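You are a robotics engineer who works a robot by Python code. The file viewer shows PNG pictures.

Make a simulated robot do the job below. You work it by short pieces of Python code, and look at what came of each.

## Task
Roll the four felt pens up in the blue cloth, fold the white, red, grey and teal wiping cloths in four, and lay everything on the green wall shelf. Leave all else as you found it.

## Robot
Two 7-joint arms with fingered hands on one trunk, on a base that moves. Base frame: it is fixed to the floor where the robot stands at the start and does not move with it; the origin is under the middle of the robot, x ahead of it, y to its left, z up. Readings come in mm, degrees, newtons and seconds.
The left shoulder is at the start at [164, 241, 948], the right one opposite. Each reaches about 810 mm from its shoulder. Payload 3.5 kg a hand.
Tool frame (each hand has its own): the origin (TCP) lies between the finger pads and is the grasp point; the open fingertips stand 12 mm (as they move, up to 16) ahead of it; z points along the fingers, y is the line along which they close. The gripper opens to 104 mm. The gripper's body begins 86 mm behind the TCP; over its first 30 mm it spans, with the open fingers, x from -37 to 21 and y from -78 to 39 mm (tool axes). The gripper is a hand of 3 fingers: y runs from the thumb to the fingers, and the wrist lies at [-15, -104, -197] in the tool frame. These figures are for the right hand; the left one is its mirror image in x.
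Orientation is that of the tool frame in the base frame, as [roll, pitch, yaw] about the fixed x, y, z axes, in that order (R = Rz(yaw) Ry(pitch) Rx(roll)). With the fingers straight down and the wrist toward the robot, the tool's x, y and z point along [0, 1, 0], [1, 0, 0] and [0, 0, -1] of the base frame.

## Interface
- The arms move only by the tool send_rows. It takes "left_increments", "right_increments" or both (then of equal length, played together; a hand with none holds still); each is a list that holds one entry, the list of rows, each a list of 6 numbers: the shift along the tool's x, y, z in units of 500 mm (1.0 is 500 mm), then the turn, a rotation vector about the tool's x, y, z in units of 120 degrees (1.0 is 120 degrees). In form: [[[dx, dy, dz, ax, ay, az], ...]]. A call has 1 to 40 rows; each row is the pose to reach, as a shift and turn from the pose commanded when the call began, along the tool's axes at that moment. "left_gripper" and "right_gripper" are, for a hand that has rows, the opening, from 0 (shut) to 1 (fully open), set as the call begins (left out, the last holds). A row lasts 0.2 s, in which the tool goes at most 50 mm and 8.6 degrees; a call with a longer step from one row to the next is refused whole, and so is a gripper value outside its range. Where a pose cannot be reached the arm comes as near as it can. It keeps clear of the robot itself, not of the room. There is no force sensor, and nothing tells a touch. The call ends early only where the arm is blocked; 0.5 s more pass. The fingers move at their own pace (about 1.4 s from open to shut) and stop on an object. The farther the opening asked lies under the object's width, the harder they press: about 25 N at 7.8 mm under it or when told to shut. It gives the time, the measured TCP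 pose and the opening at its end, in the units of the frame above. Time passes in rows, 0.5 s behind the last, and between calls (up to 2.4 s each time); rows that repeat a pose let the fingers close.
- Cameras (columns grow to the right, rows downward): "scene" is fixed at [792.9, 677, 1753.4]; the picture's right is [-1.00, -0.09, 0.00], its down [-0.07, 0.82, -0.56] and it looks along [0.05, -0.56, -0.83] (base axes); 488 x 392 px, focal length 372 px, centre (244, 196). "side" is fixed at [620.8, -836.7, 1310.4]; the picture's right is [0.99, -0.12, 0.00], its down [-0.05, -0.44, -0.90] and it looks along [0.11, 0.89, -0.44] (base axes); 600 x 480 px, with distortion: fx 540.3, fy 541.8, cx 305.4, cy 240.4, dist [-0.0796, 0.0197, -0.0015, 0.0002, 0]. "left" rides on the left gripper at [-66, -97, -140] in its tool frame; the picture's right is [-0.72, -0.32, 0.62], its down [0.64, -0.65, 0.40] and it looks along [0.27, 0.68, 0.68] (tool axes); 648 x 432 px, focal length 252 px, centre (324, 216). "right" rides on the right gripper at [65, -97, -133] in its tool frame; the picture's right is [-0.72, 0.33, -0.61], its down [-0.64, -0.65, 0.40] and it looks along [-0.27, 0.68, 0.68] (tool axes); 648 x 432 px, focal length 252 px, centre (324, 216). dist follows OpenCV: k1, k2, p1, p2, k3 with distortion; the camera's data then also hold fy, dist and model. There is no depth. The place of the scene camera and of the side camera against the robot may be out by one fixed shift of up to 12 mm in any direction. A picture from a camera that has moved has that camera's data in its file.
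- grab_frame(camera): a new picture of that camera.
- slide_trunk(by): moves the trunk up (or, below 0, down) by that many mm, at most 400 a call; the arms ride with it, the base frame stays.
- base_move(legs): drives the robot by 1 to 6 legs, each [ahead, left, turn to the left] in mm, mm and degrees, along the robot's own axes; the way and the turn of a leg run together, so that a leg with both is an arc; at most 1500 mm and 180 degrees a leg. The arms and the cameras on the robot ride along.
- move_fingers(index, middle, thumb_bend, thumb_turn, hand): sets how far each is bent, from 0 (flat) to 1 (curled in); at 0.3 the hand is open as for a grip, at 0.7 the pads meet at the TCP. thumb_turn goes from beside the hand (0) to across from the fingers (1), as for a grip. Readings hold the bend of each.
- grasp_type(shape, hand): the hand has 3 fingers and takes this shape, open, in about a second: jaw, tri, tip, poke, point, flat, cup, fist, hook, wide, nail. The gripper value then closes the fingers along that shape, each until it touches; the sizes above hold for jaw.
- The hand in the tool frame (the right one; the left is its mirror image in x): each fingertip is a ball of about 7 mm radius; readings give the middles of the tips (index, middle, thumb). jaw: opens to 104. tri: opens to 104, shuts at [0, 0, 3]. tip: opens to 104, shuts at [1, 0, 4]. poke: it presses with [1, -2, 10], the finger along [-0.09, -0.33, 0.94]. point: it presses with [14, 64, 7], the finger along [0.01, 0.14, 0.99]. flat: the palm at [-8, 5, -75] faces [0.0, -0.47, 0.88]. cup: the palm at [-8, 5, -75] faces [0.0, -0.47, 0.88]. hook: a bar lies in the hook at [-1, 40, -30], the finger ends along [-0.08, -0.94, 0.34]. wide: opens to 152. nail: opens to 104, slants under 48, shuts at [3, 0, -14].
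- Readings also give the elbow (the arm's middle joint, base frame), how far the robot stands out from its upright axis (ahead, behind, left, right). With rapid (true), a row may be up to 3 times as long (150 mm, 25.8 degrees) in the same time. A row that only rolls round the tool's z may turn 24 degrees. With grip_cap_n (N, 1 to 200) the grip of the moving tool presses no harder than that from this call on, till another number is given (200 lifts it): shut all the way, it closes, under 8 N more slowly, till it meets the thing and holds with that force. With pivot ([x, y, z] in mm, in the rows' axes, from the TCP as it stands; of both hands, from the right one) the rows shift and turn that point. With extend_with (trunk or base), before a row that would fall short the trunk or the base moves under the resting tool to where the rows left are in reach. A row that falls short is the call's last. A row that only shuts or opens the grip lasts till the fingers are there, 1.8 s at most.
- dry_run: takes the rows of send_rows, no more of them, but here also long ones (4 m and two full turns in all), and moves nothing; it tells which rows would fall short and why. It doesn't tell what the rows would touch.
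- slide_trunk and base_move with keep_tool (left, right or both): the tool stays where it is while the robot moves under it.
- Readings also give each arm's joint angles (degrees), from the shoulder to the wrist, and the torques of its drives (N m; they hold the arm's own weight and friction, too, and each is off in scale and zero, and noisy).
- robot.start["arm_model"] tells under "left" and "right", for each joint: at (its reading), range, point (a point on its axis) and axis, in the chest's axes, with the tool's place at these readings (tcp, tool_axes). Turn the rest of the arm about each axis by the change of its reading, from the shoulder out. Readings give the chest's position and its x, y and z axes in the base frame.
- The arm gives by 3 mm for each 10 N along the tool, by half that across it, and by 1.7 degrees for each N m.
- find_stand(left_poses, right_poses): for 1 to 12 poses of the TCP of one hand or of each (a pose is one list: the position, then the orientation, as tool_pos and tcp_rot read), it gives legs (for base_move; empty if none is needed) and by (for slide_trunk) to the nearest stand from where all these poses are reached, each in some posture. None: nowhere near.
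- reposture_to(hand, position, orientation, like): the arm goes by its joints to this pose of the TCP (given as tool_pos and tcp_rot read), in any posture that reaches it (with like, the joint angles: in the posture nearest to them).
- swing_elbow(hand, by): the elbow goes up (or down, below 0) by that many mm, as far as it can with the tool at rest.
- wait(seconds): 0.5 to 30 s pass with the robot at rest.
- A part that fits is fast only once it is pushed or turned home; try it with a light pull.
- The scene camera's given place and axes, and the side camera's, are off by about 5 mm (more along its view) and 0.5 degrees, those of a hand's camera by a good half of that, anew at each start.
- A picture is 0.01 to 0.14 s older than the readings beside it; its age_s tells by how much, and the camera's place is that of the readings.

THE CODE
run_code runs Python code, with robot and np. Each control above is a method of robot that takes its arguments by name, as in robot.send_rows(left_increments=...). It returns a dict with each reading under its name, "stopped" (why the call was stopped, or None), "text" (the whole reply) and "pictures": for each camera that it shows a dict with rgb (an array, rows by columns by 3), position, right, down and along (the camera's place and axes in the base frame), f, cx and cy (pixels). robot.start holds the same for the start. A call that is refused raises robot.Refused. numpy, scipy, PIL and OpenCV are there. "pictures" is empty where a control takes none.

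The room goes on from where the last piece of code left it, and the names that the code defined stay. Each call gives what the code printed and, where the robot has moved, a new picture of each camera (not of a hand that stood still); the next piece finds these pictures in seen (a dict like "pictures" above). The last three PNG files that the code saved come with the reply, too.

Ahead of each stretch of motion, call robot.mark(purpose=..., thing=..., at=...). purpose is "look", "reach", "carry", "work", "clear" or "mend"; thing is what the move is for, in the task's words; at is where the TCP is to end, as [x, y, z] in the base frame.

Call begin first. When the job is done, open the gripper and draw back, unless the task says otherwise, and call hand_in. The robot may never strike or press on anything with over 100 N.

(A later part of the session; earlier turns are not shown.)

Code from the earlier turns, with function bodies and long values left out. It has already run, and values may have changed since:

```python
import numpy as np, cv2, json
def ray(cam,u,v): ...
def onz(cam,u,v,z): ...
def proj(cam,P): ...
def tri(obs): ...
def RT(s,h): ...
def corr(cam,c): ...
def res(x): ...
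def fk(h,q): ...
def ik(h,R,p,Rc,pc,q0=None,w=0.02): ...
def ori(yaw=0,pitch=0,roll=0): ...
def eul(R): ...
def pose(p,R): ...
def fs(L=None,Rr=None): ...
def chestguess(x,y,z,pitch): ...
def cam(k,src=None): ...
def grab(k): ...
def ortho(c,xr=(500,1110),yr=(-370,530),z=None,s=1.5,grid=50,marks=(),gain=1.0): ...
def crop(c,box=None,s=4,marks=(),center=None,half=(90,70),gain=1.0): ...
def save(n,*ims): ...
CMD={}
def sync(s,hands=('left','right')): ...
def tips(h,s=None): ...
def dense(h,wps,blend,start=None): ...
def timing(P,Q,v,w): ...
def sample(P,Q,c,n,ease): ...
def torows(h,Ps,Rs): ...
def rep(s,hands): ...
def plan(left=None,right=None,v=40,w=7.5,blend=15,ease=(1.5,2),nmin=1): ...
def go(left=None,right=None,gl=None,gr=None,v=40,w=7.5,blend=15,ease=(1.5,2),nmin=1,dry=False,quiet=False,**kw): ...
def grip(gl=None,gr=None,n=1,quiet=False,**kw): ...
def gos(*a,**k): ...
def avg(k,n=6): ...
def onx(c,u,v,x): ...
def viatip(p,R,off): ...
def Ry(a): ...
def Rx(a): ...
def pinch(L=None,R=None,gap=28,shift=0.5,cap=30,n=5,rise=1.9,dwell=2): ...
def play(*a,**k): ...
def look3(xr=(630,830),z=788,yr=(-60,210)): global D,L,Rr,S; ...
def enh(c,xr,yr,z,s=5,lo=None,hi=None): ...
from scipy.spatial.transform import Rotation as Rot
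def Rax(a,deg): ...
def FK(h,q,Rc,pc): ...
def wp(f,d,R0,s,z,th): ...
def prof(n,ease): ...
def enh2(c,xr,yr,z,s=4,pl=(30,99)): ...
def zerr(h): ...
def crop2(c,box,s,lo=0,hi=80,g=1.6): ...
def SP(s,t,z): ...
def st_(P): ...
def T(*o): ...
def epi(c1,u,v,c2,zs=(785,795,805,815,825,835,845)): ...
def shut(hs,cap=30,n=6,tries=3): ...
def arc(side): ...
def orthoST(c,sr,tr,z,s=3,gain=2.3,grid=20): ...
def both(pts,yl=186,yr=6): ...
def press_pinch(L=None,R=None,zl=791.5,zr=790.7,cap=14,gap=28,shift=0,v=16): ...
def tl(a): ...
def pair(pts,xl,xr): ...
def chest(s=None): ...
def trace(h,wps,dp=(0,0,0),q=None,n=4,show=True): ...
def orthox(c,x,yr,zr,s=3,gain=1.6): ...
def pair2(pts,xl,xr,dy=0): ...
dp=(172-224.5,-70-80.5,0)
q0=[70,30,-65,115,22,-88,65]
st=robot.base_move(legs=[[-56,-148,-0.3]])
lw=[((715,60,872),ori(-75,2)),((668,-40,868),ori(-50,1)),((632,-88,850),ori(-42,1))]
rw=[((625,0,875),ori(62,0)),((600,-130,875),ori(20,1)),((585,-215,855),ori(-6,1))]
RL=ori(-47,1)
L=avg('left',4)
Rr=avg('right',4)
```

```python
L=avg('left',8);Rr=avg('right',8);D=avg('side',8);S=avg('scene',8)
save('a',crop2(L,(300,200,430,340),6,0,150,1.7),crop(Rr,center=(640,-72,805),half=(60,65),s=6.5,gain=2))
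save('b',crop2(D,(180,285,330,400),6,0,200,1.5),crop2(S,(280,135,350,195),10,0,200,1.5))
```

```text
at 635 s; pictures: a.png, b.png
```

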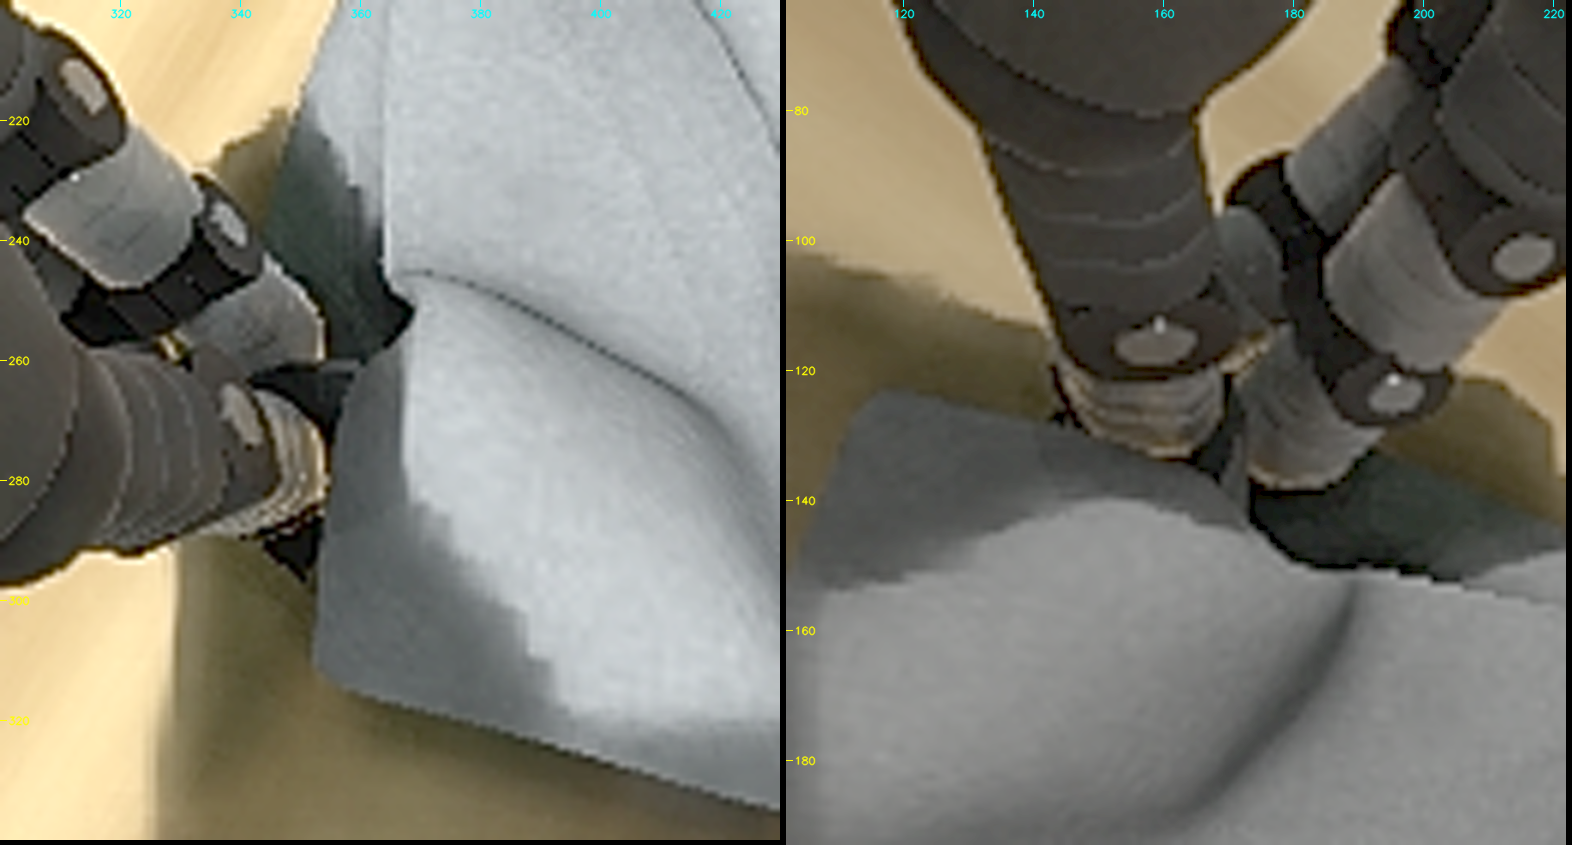

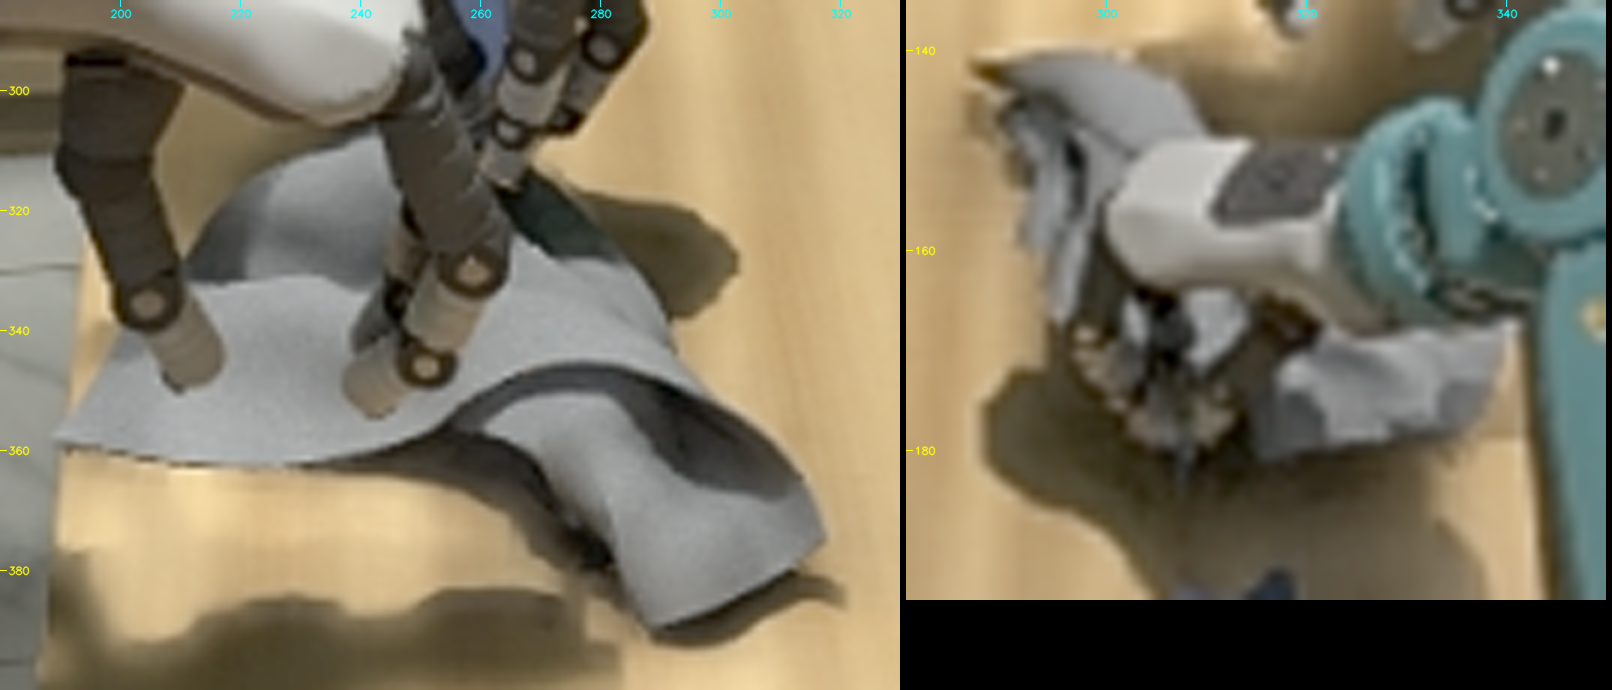

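```python
robot.mark(purpose='reach',thing='grey wiping cloth (right corner)',at=[600,-160,840])
gos([((695,-62,818),ori(-25,1))],[((600,-165,842),ori(-5,1))],v=12)
S=avg('scene',4); D=avg('side',4); L=avg('left',4); Rr=avg('right',4)
save('a',ortho(L,(520,780),(-280,-20),z=782,s=3,grid=20,gain=1.8),ortho(Rr,(520,780),(-280,-20),z=782,s=3,grid=20,gain=1.8))
save('b',crop2(D,(190,285,350,400),6,0,200,1.5))
```

```text
left p [695.4 -62.4 818.7] err [ 0.4 -0.4  0.7] rot err 0.2 w 0.0 q [62, 20, -65, 104, 28, -78, 45] tipz [813.2 813.6 814.9]
right p [ 599.8 -165.8  842.3] err [-0.2 -0.8  0.3] rot err 0.1 w 27.4 q [82, 32, -92, 132, 32, -100, 101] tipz [838.7 838.3 839.3]
at 637 s; pictures: scene, right, left, side, a.png, b.png
```

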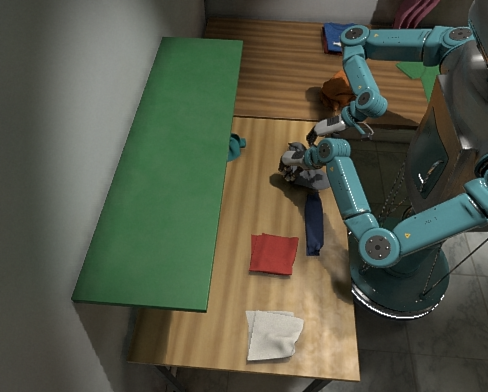

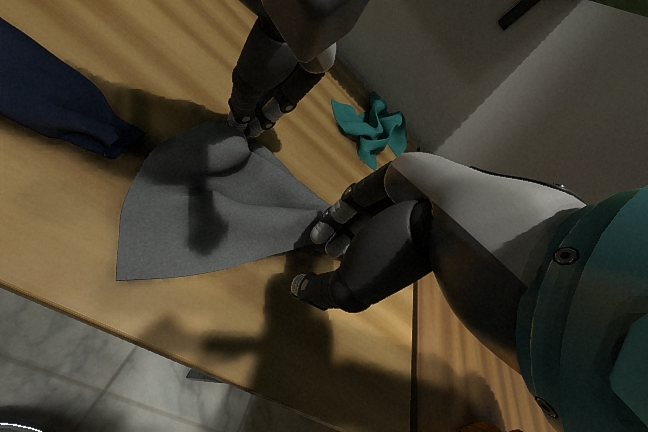

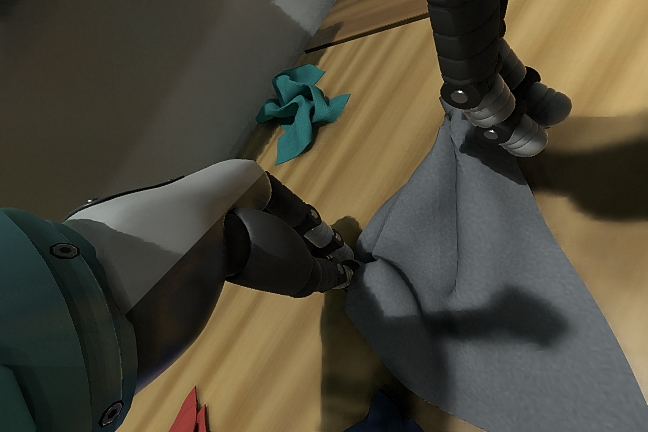

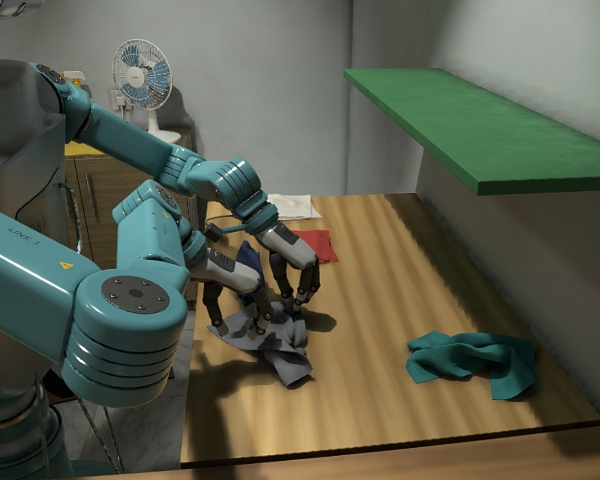

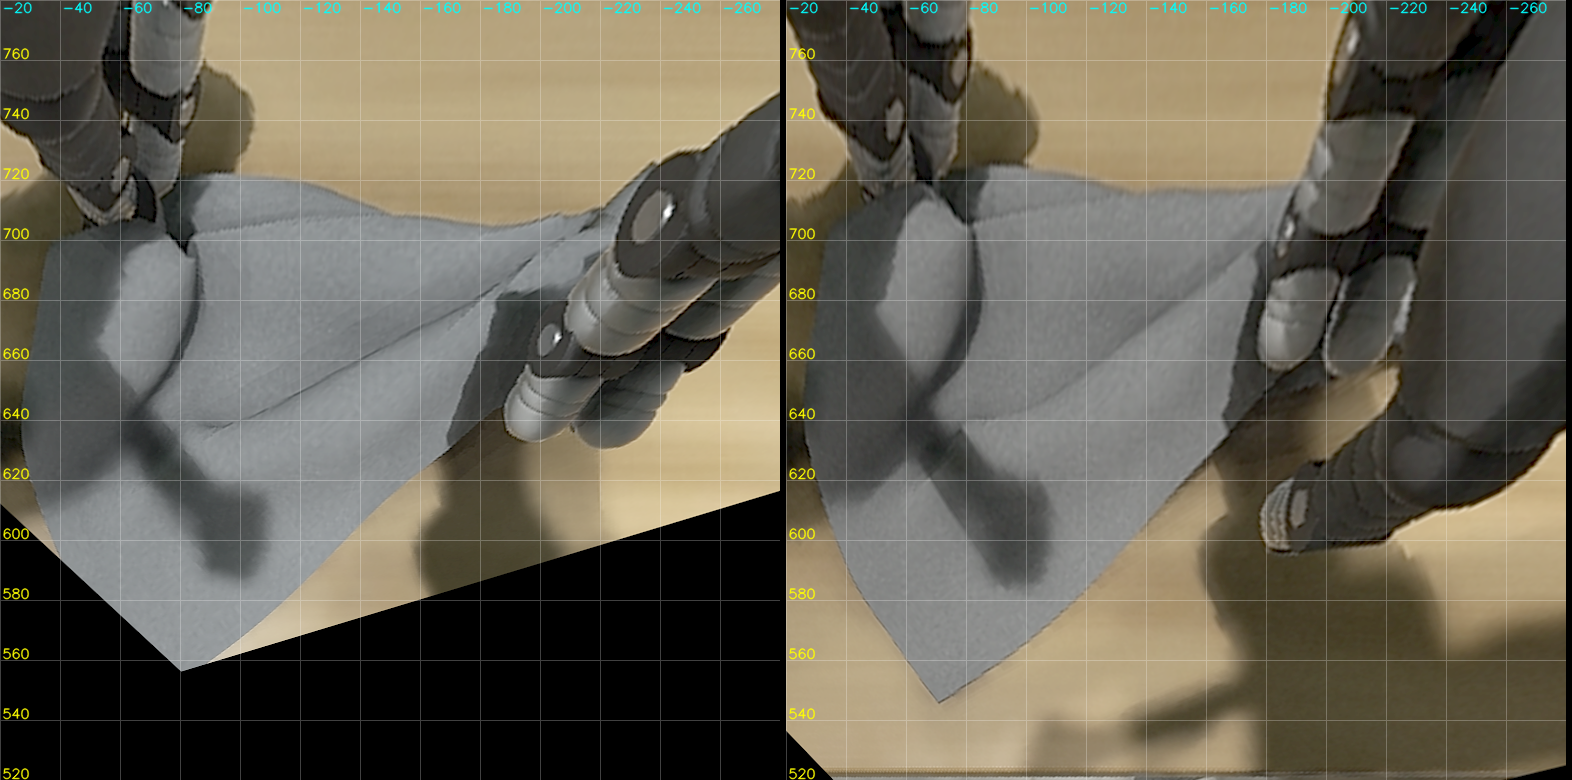

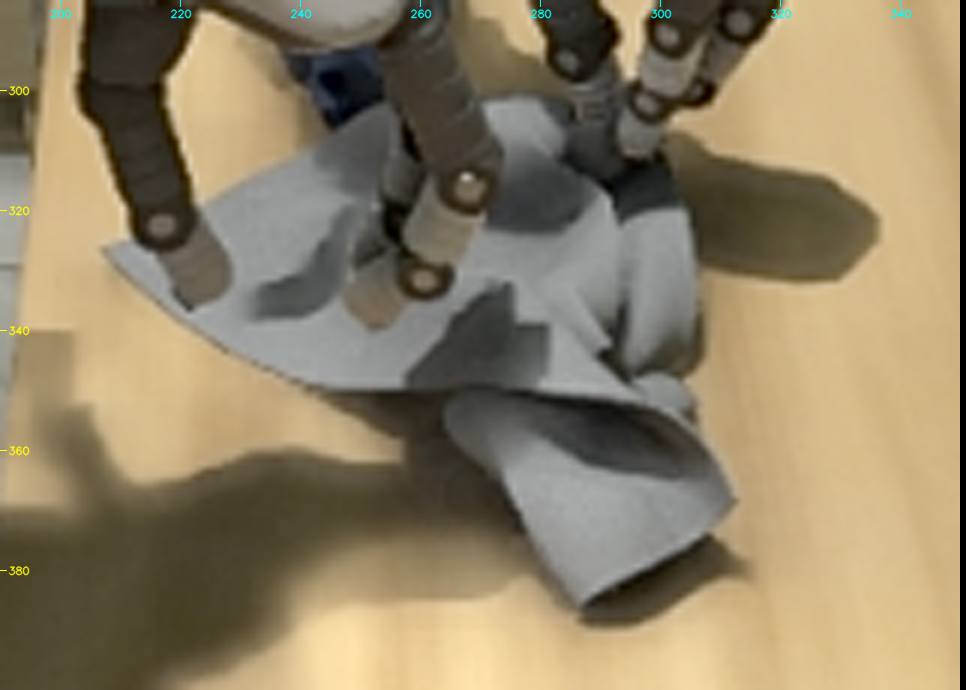

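```python
def ring(c,yaw_edge,along,inw):
    a=np.radians(yaw_edge);return np.array(c)+along*np.array([np.cos(a),np.sin(a)])+inw*np.array([-np.sin(a),np.cos(a)])
for ly,lz,ry in [(-25,818,-10),(-45,850,-10),(-55,850,-25),(-60,860,-40),(-70,870,-55),(-55,850,-10),(-45,880,-30)]:
    p=ring((546,-71),-10,34,0) if ry>-20 else ring((546,-71),-55,29,16)
    import io,contextlib
    b=io.StringIO()
    with contextlib.redirect_stdout(b):
        ok=go([((700,-55,lz),ori(ly,1)),((700,-55,lz+.5),ori(ly,1))],[((p[0],p[1]-20,830),ori(ry,1)),((p[0],p[1],792),ori(ry,1))],dry=True)
    print(ly,lz,ry,p.round(),ok,b.getvalue()[:260].replace('\n',' | '))
```

```text
-25 818 -10 [579. -77.] True dry 5 ok | 
-45 850 -10 [579. -77.] True dry 5 ok | 
-55 850 -25 [576. -86.] True dry 6 ok | 
-60 860 -40 [576. -86.] True dry 7 ok | 
-70 870 -55 [576. -86.] True dry 9 ok | 
-55 850 -10 [579. -77.] True dry 6 ok | 
-45 880 -30 [576. -86.] True dry 6 ok |
at 637 s; pictures: scene, side
```

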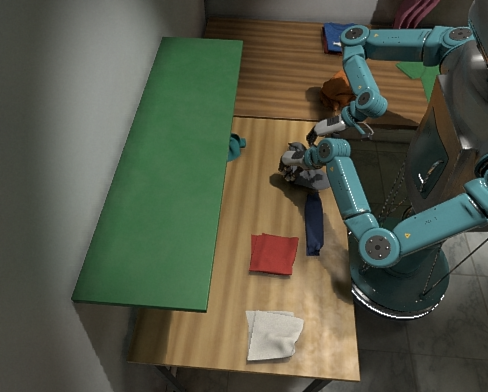

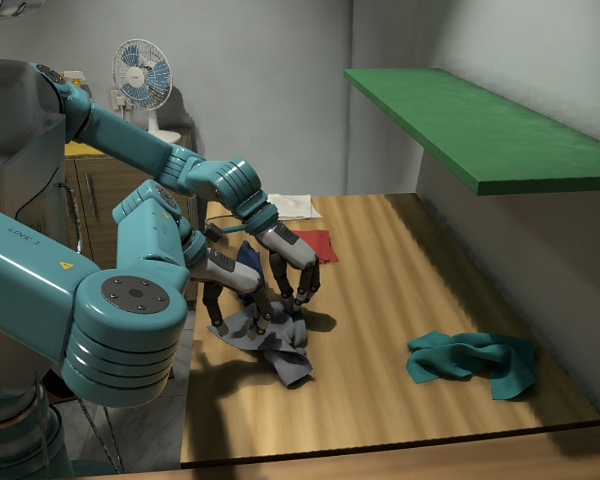

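```python
def caps(h,p,R,el=None):
    s=1 if h=='right' else -1
    C={'idx':((6,10,0),(6,48,-45),10),'mid':((-11,10,0),(-11,48,-45),10),'f2':((-3,48,-45),(-3,45,-90),20),
       'back':((-3,40,-98),(-10,-50,-135),28),'flange':((-12,-62,-150),(-15,-95,-187),42),'wrist':((-15,-104,-197),(-15,-104,-198),58),
       'th1':((0,-15,0),(0,-48,-48),12),'th2':((0,-48,-48),(0,-45,-95),18),'cam':((65,-97,-133),(70,-108,-146),20),'stalk':((65,-100,-140),(10,-90,-178),11)}
    o={k:(np.array(p)+R@(np.array(a)*[s,1,1]),np.array(p)+R@(np.array(b)*[s,1,1]),r) for k,(a,b,r) in C.items()}
    if el is not None:o['fore']=(o['wrist'][0],np.array(el),42)
    return o
def segd(a,b,c,d):
    t=np.linspace(0,1,15)[:,None];P=a+(b-a)*t;Q=c+(d-c)*t
    return np.min(np.linalg.norm(P[:,None]-Q[None],axis=2))
def clear(Lp,Rp,eL=None,eR=None):
    A=caps('left',*Lp,eL);B=caps('right',*Rp,eR)
    return min((round(segd(*A[i][:2],*B[j][:2])-A[i][2]-B[j][2]),i,j) for i in A for j in B)
print('now',clear(CMD['left'][::-1],CMD['right'][::-1],st['left_elbow'],st['right_elbow']))
print('inline',clear(((767,72,792),ori(-90)),((694.5,68,792),ori(90))))
for lx,ly,lz,lyaw,ry in [(695,-62,818,-25,-10),(700,-55,850,-45,-10),(700,-55,850,-55,-25),(700,-55,860,-60,-40),(700,-55,870,-70,-55),(700,-55,850,-55,-10),(700,-55,880,-45,-30),(700,-55,850,-55,35),(710,-45,850,-65,-10),(710,-45,850,-65,-25),(710,-45,900,-50,-25)]:
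    p=ring((546,-71),-10,34,0) if ry>-20 else ring((546,-71),-55,29,16)
    print(lx,ly,lz,lyaw,ry,clear(((lx,ly,lz),ori(lyaw,1)),((*p,792),ori(ry,1))))
```

```text
now (21, 'cam', 'cam')
inline (15, 'back', 'back')
695 -62 818 -25 -10 (-8, 'cam', 'back')
700 -55 850 -45 -10 (31, 'cam', 'flange')
700 -55 850 -55 -25 (40, 'cam', 'wrist')
700 -55 860 -60 -40 (29, 'cam', 'wrist')
700 -55 870 -70 -55 (25, 'cam', 'wrist')
700 -55 850 -55 -10 (45, 'th2', 'back')
700 -55 880 -45 -30 (27, 'cam', 'wrist')
700 -55 850 -55 35 (27, 'th2', 'back')
710 -45 850 -65 -10 (60, 'idx', 'f2')
710 -45 850 -65 -25 (71, 'cam', 'cam')
710 -45 900 -50 -25 (57, 'cam', 'wrist')
at 637 s; pictures: none, as the robot has not moved
```

```python
robot.mark(purpose='reach',thing='grey wiping cloth (right corner)',at=[578,-92,822])
gos([((708,-58,842),ori(-58,1))],[((582,-112,826),ori(-25,1))],v=14,w=6)
print(clear(CMD['left'][::-1],CMD['right'][::-1],st['left_elbow'],st['right_elbow']))
S=avg('scene',4); D=avg('side',4); L=avg('left',4); Rr=avg('right',4)
save('a',ortho(L,(520,780),(-240,20),z=782,s=3,grid=20,gain=1.8),ortho(Rr,(520,780),(-240,20),z=782,s=3,grid=20,gain=1.8))
save('b',crop2(D,(190,285,350,400),6,0,200,1.5))
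```

```text
left p [708.2 -58.7 842.2] err [ 0.2 -0.7  0.2] rot err 0.1 w 0.0 q [69, 24, -64, 95, 60, -65, 3] tipz [836.7 837.1 838.4]
right p [ 581.6 -112.5  826. ] err [-0.4 -0.5  0. ] rot err 0.3 w 27.4 q [84, 13, -98, 121, 40, -114, 128] tipz [822.4 822.  823. ]
(37, 'cam', 'cam')
at 639 s; pictures: scene, right, left, side, a.png, b.png
```

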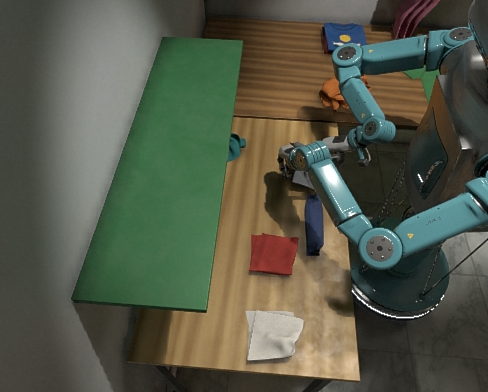

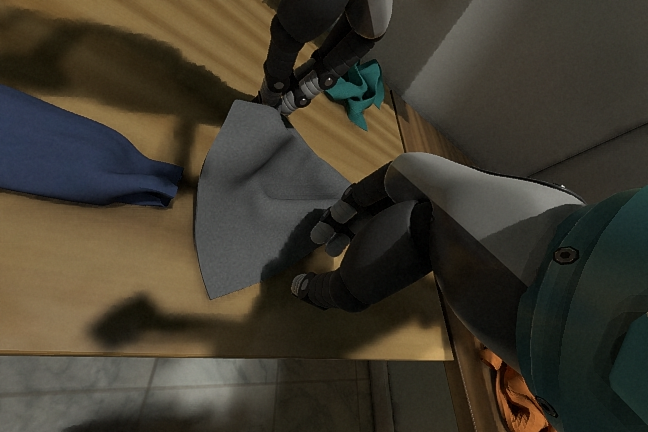

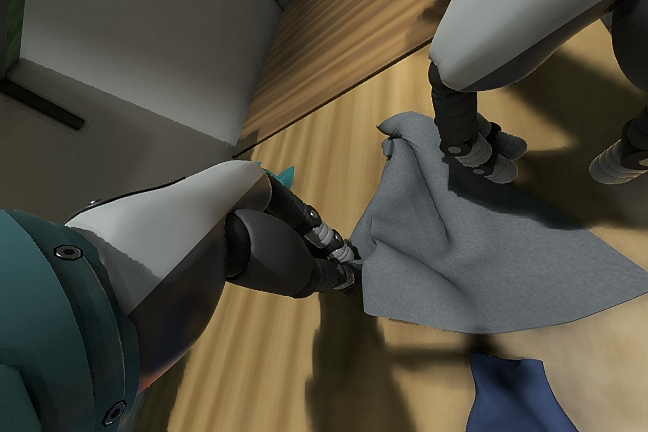

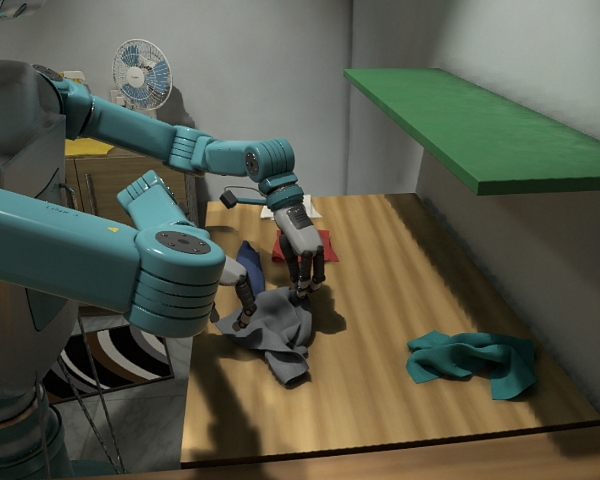

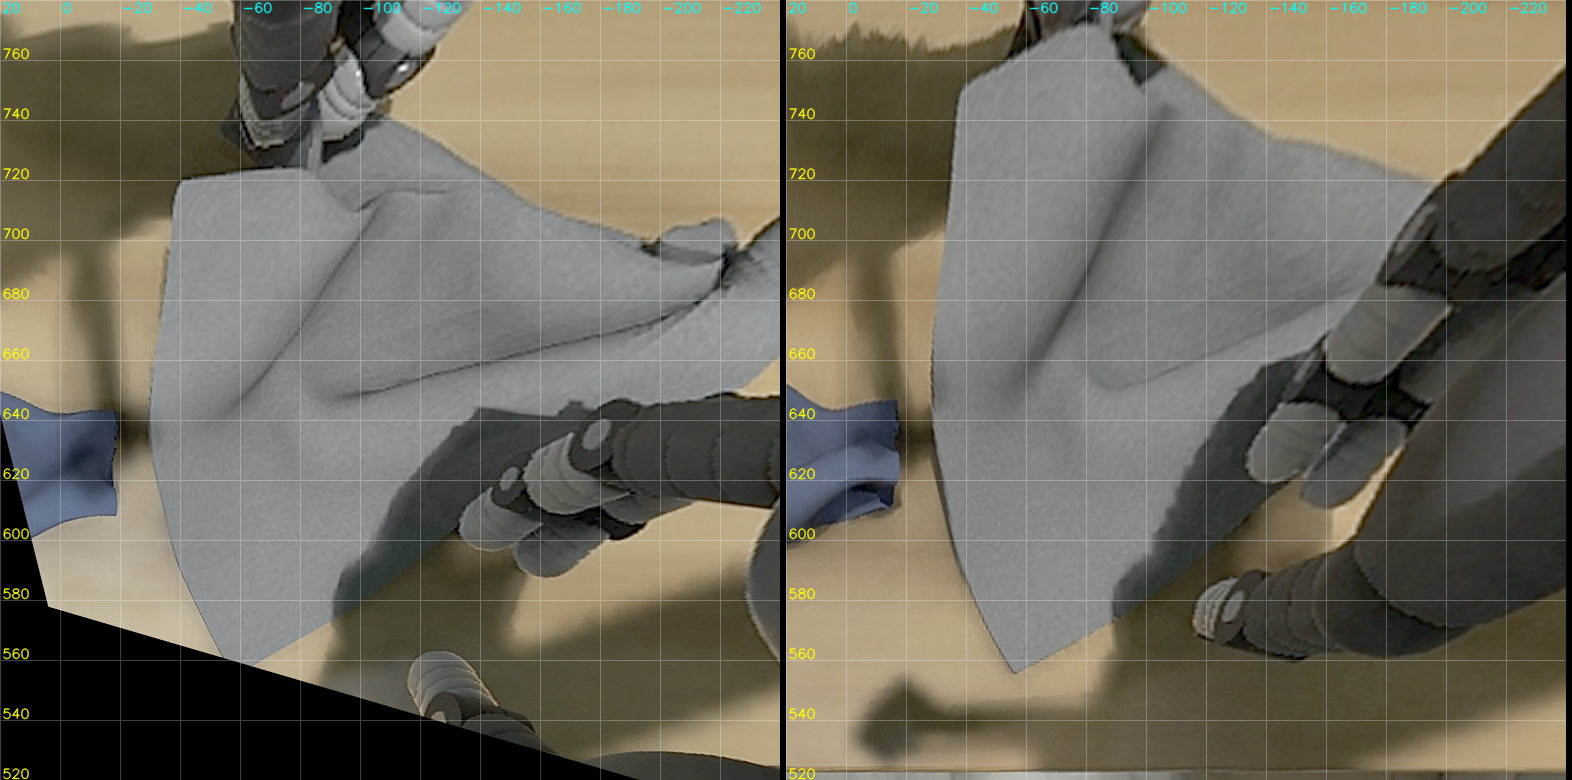

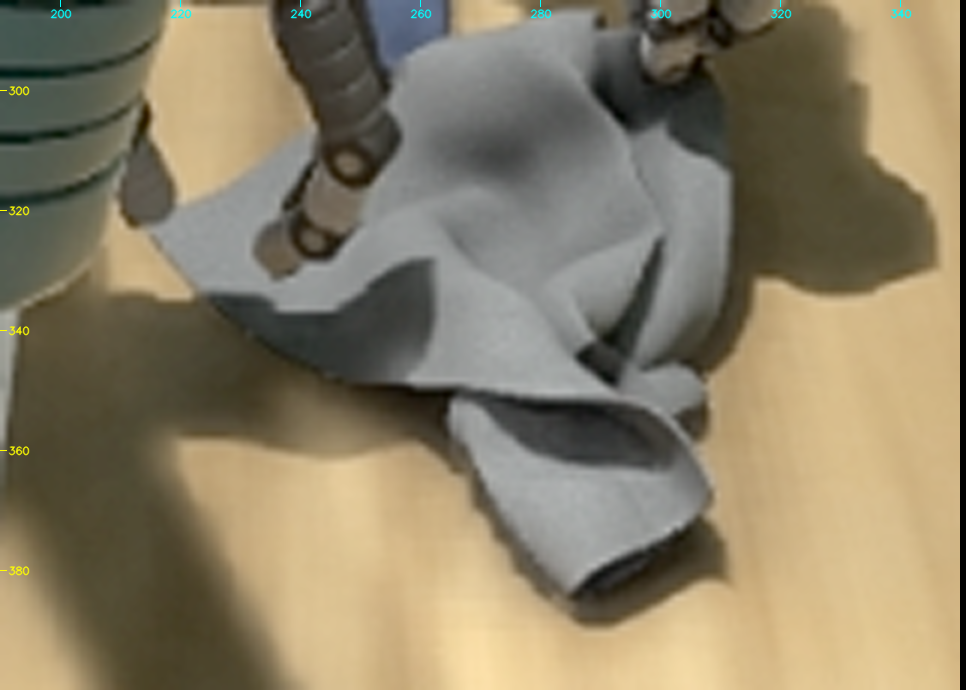

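```python
RR=ori(-17,1.2);p=ring((555.5,-56),-17,35,0);print(p,clear(CMD['left'][::-1],((*p,792),RR),st['left_elbow']))
press_pinch(None,(tuple(p),RR),zr=790.6)
robot.mark(purpose='work',thing='grey wiping cloth (spread)',at=[600,-90,825])
go(None,[((p[0]+3,p[1]-6,812),RR),((600,-90,828),ori(-5,1))],v=10)
S=avg('scene',4); D=avg('side',4); L=avg('left',4); Rr=avg('right',4)
print(st['right_fingertips'])
save('a',crop(L,(300,60,648,400),s=2.2,gain=1.6),crop(Rr,(120,60,450,400),s=2.2,gain=1.6))
```

```text
[589.  -66.2] (36, 'cam', 'flange')
above [np.float64(-0.3)] [27.4]
press [np.float64(2.4)]
right w 0.0 tips [[6.6, 5.4, 4.6], [-11.5, 0.1, 4.5], [-0.6, -1.3, 3.5]] err [-0.2 -0.8  0.3]
right p [599.9 -90.3 827.9] err [-0.1 -0.3 -0.1] rot err 0.2 w 0.0 q [91, 15, -104, 121, 38, -97, 114] tipz [823.6 825.1 825.9]
[[7.0, 4.6, 4.4], [-10.4, 1.8, 2.8], [-1.1, -2.1, 2.0]]
at 646 s; pictures: scene, right, side, a.png
```

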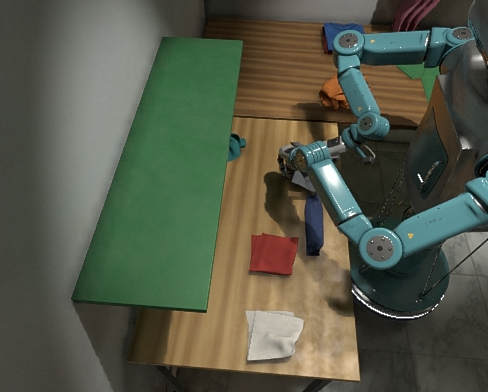

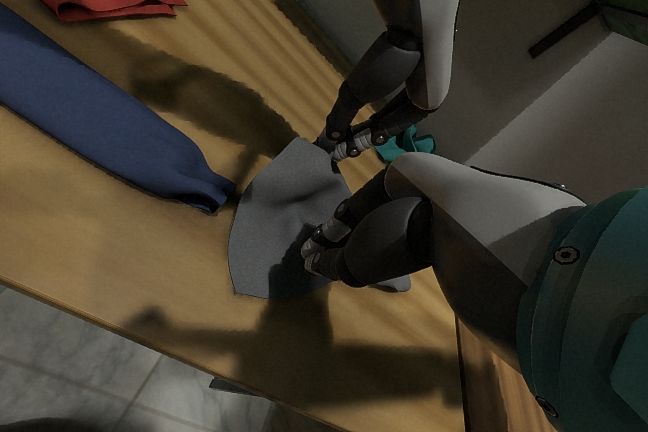

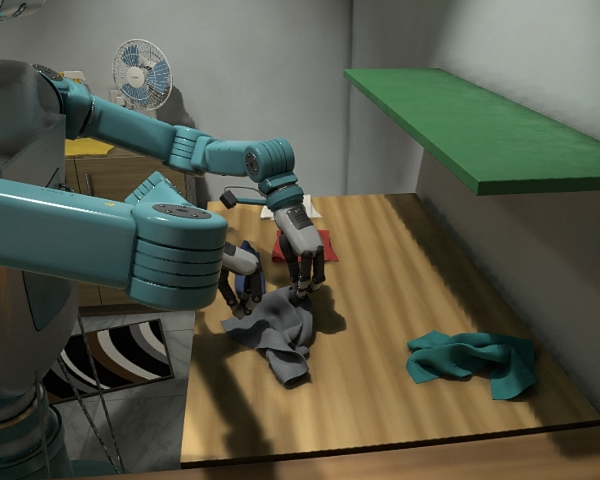

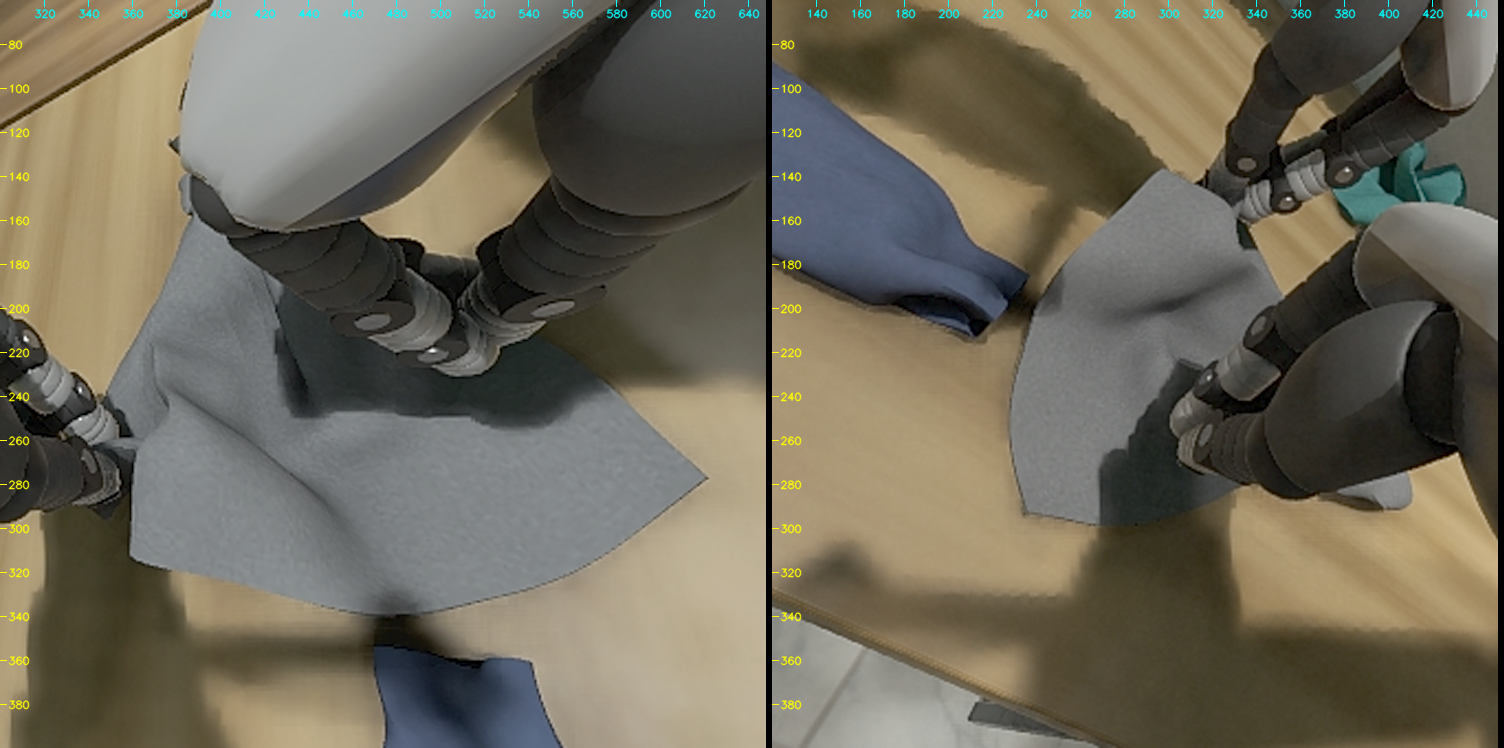

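```python
robot.mark(purpose='mend',thing='grey wiping cloth (right corner)',at=[602,-72,791])
save('a',ortho(L,(520,700),(-160,20),z=782,s=4,grid=20,gain=1.8),ortho(Rr,(520,700),(-160,20),z=782,s=4,grid=20,gain=1.8))
print(T((L,621.5,277),(Rr,235.5,293)))
```

```text
[567.8 -60.  784.3] s,t,z [ 504.7 -266.3  784.3] [1.5, 1.5]
[567.8 -60.  784.3]
at 646 s; pictures: a.png
```

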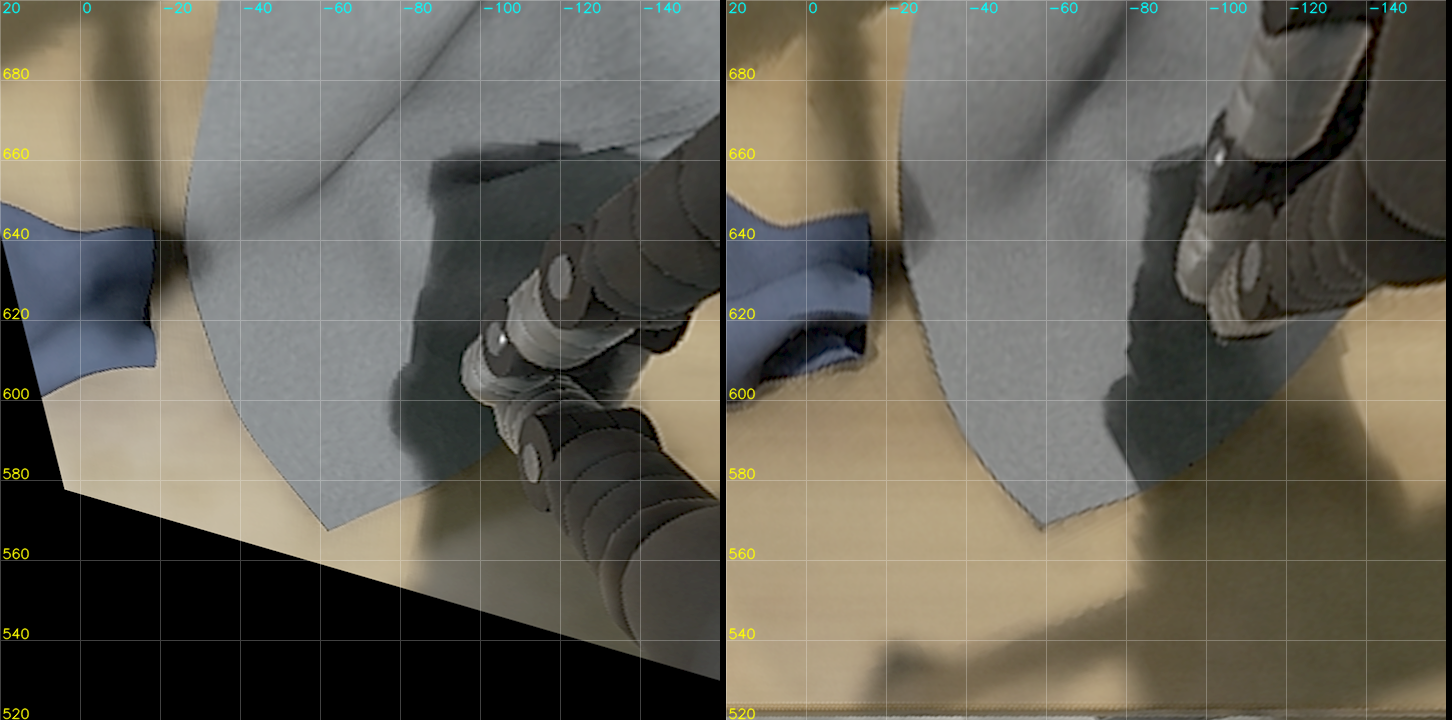

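```python
RR=ori(-14,.8);p=ring((568,-60),-14,40,0);print(p,clear(((706,-58,828),ori(-58,1)),((*p,792),RR),st['left_elbow']))
gos([((707,-58,832),ori(-58,1))],[((p[0],p[1],815),RR)],gr=38,v=8,nmin=5,quiet=True)
gos(None,[((p[0],p[1],797.5),RR)],v=10,ease=(1,2.5),quiet=True)
go(None,[((p[0],p[1],790.2),RR)],v=4,ease=(1,2));print(zerr('right'),st['right_tcp_rot'],st['right_fingertips'])
grip(gr=20,n=2,grip_cap_n=14)
L=avg('left',3); Rr=avg('right',3)
save('a',crop(L,center=(*p,790),half=(110,90),s=3.6,gain=1.8),crop(Rr,(220,190,400,350),s=4,gain=1.8))
```

```text
[606.8 -69.7] (21, 'cam', 'flange')
right p [606.9 -69.7 793. ] err [ 0.1 -0.   2.8] rot err 0.3 w 36.1 q [86, 8, -105, 110, 38, -99, 120] tipz [789.6 788.6 789.3]
2.7999999999999545 [179.3, 0.0, 76.3] [[6.5, 26.3, 3.7], [-11.1, 26.4, 4.7], [-0.6, -27.1, 3.4]]
right p [606.7 -69.6 792.2] err [-0.1  0.1  2. ] rot err 0.3 w 22.4 q [86, 8, -105, 110, 38, -99, 120] tipz [789.5 788.4 789.8]
at 652 s; pictures: scene, right, left, side, a.png
```

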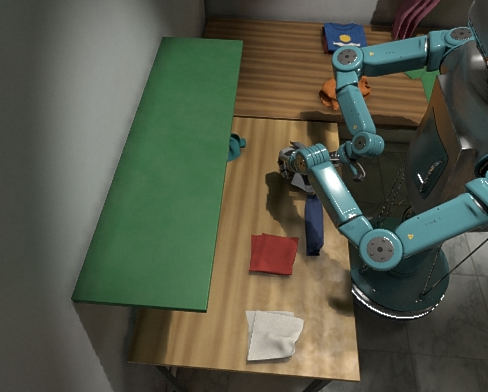

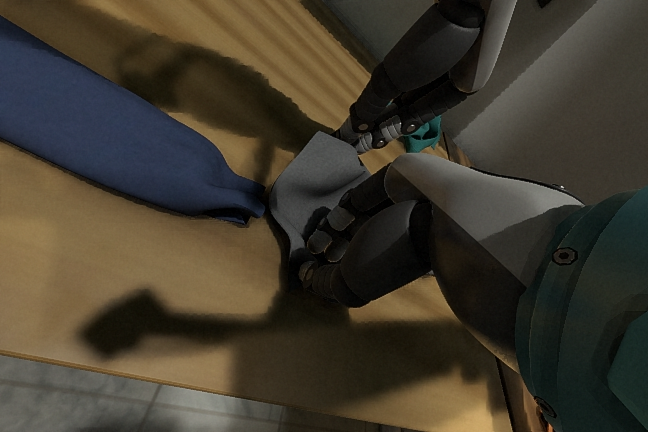

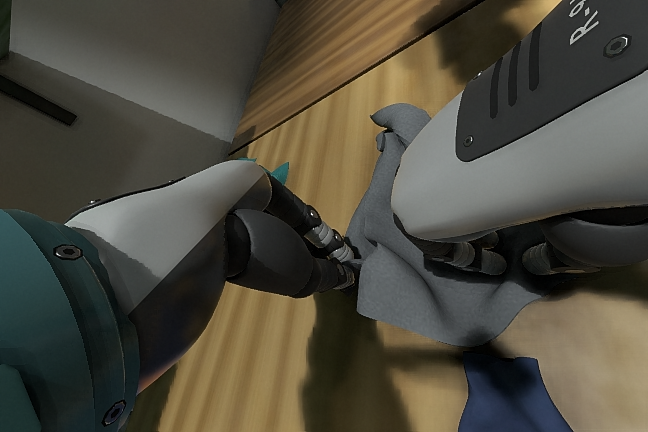

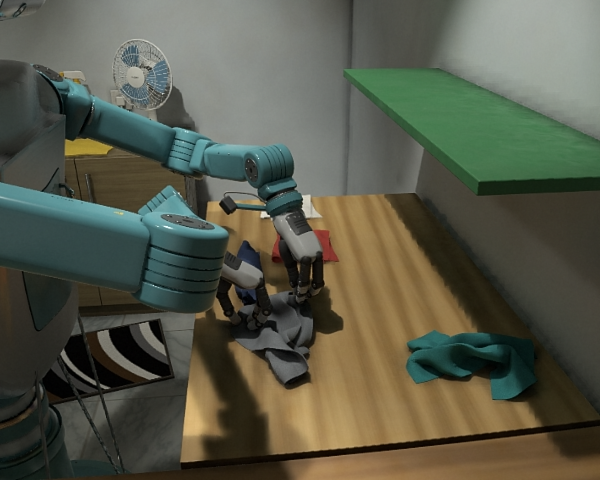

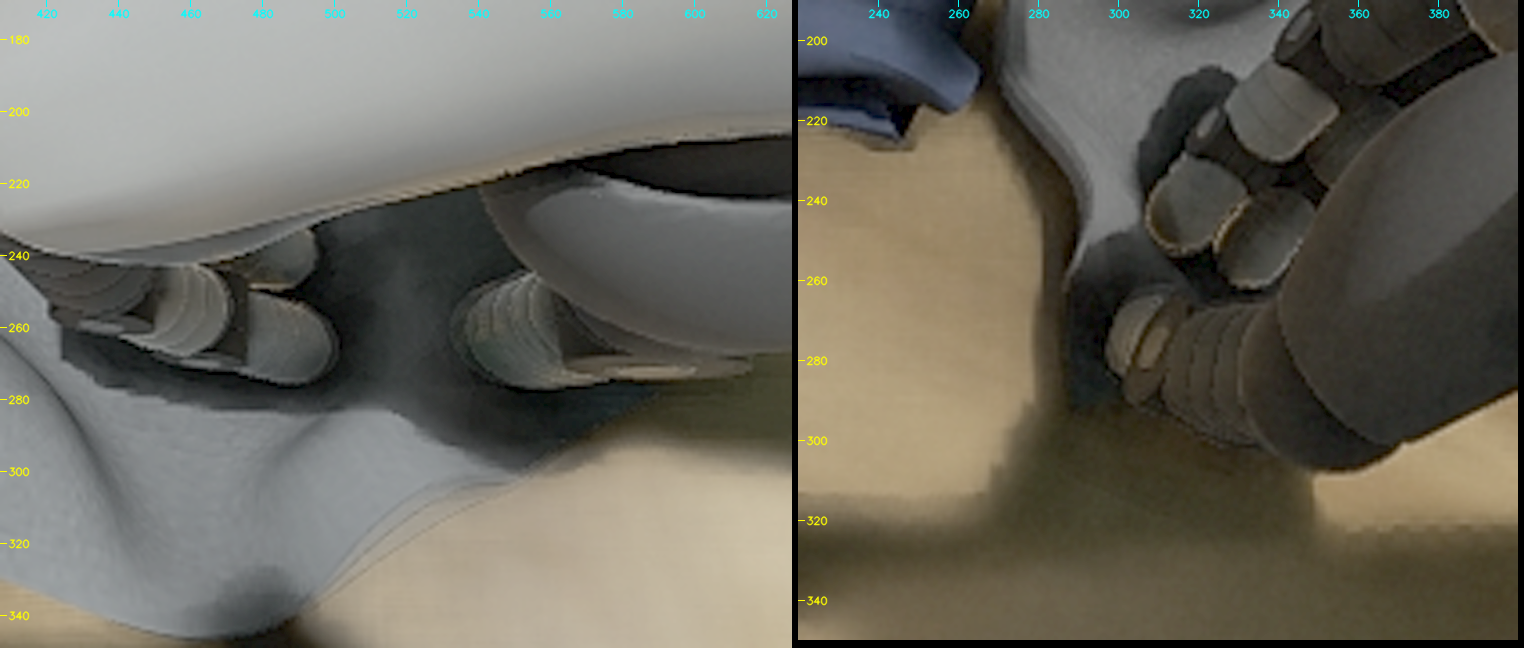

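```python
pinch(R=1,gap=20,shift=0,n=3,dwell=2,cap=14)
robot.mark(purpose='work',thing='grey wiping cloth (spread)',at=[615,-100,835])
go(None,[((609,-76,812),RR),((615,-100,835),ori(0,1))],v=10)
L=avg('left',3); Rr=avg('right',3)
print(st['right_fingertips'])
save('a',crop(L,(300,60,648,400),s=2.2,gain=1.6),crop(Rr,(120,60,450,400),s=2.2,gain=1.6))
```

```text
right w 3.9 tips [[6.1, 4.6, 2.8], [-11.1, 5.7, 1.5], [-1.6, -1.9, -0.1]] err [-0.  -0.5 -0.1]
right p [ 615.3 -100.8  834.7] err [ 0.3 -0.8 -0.3] rot err 0.2 w 0.0 q [94, 19, -104, 121, 38, -91, 107] tipz [830.4 830.9 832.7]
[[5.2, 2.8, 4.3], [-11.3, 2.9, 3.9], [-1.7, -2.9, 1.9]]
at 656 s; pictures: scene, right, side, a.png
```

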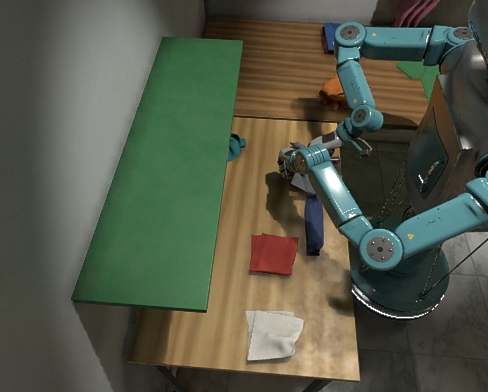

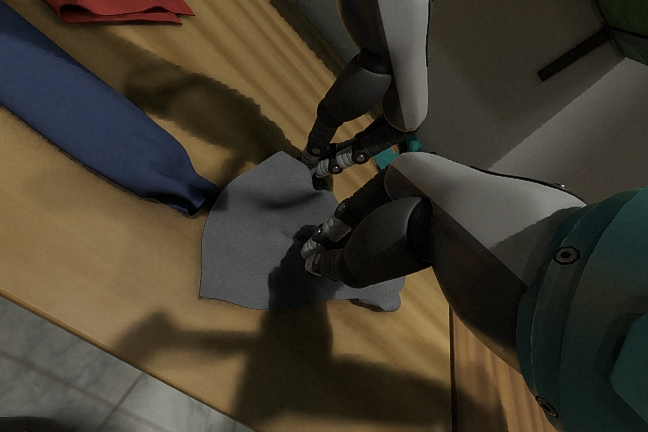

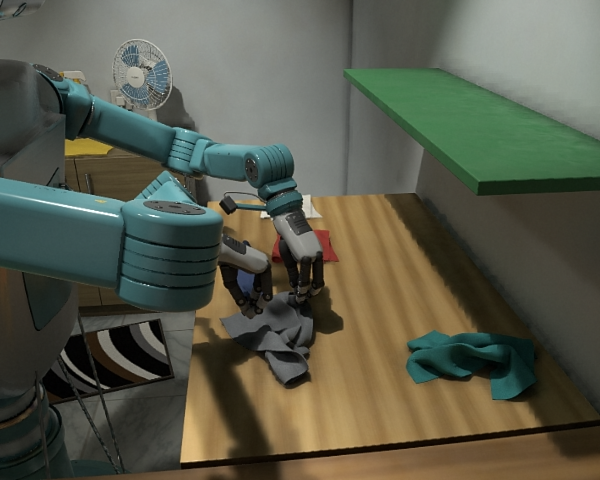

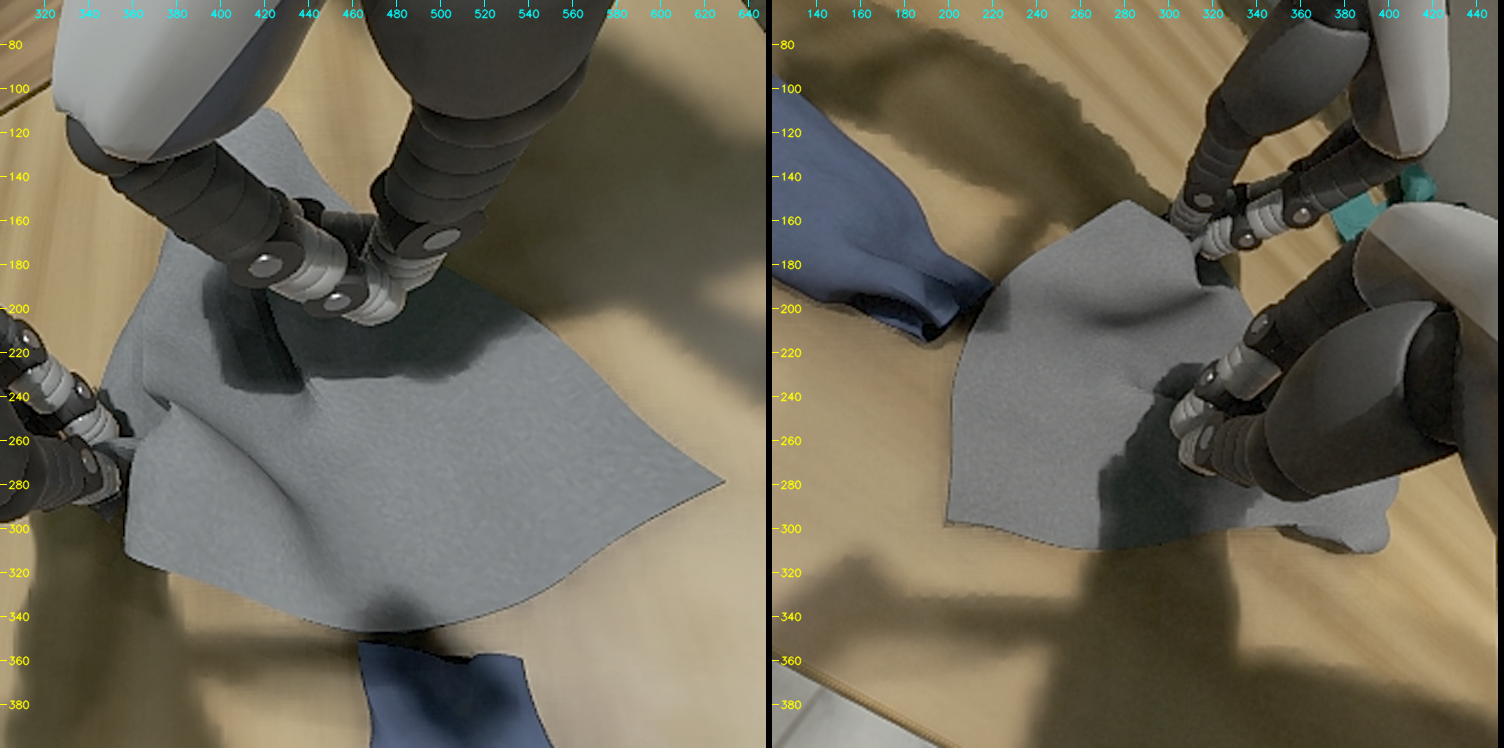

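```python
c=T((L,630,278.5),(Rr,199,296.5))
save('a',ortho(L,(520,700),(-160,20),z=782,s=4,grid=20,gain=1.8),ortho(Rr,(520,700),(-160,20),z=782,s=4,grid=20,gain=1.8))
def pinch2(hs,cap=14,n=7,dp=2.0,dz=-0.6):
    """close while still pressing; thumb side dips as the gap narrows"""
    tr={}
    for h in hs:
        Rm,p=CMD[h];t=np.clip((np.arange(n)+1)/4,0,1)
        tr[h]=(np.array([p+[0,0,dz*a] for a in t]),np.array([Rm@Rot.from_euler('x',-dp*a,degrees=True).as_matrix() for a in t]))
    play(tr,{h:0 for h in hs},quiet=True,grip_cap_n=cap)
    for i in range(3):
        print([(h,st[h+'_gripper_width'],round(zerr(h),1),st[h+'_fingertips']) for h in hs])
        todo=[h for h in hs if st[h+'_gripper_width']>2.5]
        if not todo:break
        tr={h:(np.array([CMD[h][1]+[0,0,max(0,min(.7,zerr(h)-1))]]*2),np.array([CMD[h][0]]*2)) for h in todo}
        play(tr,{h:0 for h in todo},quiet=True,grip_cap_n=cap)
def press(L=None,R=None,zl=791.2,zr=790.5,v=14):
    w=lambda a,z:None if a is None else [((a[0][0],a[0][1],z+18),a[1]),((a[0][0],a[0][1],z+7),a[1])]
    gos(w(L,zl),w(R,zr),v=v,w=6,blend=8,ease=(1.5,3),quiet=True)
    hs=[h for h,a in(('left',L),('right',R)) if a is not None]
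    print('above',[round(zerr(h),1) for h in hs],[st[h+'_gripper_width'] for h in hs])
    if max(zerr(h) for h in hs)>2: raise RuntimeError('touch too early')
    go(None if L is None else [((*L[0],zl),L[1])],None if R is None else [((*R[0],zr),R[1])],v=4,ease=(1,2),quiet=True)
    print('press',[round(zerr(h),1) for h in hs]);return hs
```

```text
[566.6 -55.2 789.5] s,t,z [ 505.3 -261.4  789.5] [1.4, 1.4]
at 656 s; pictures: a.png
```

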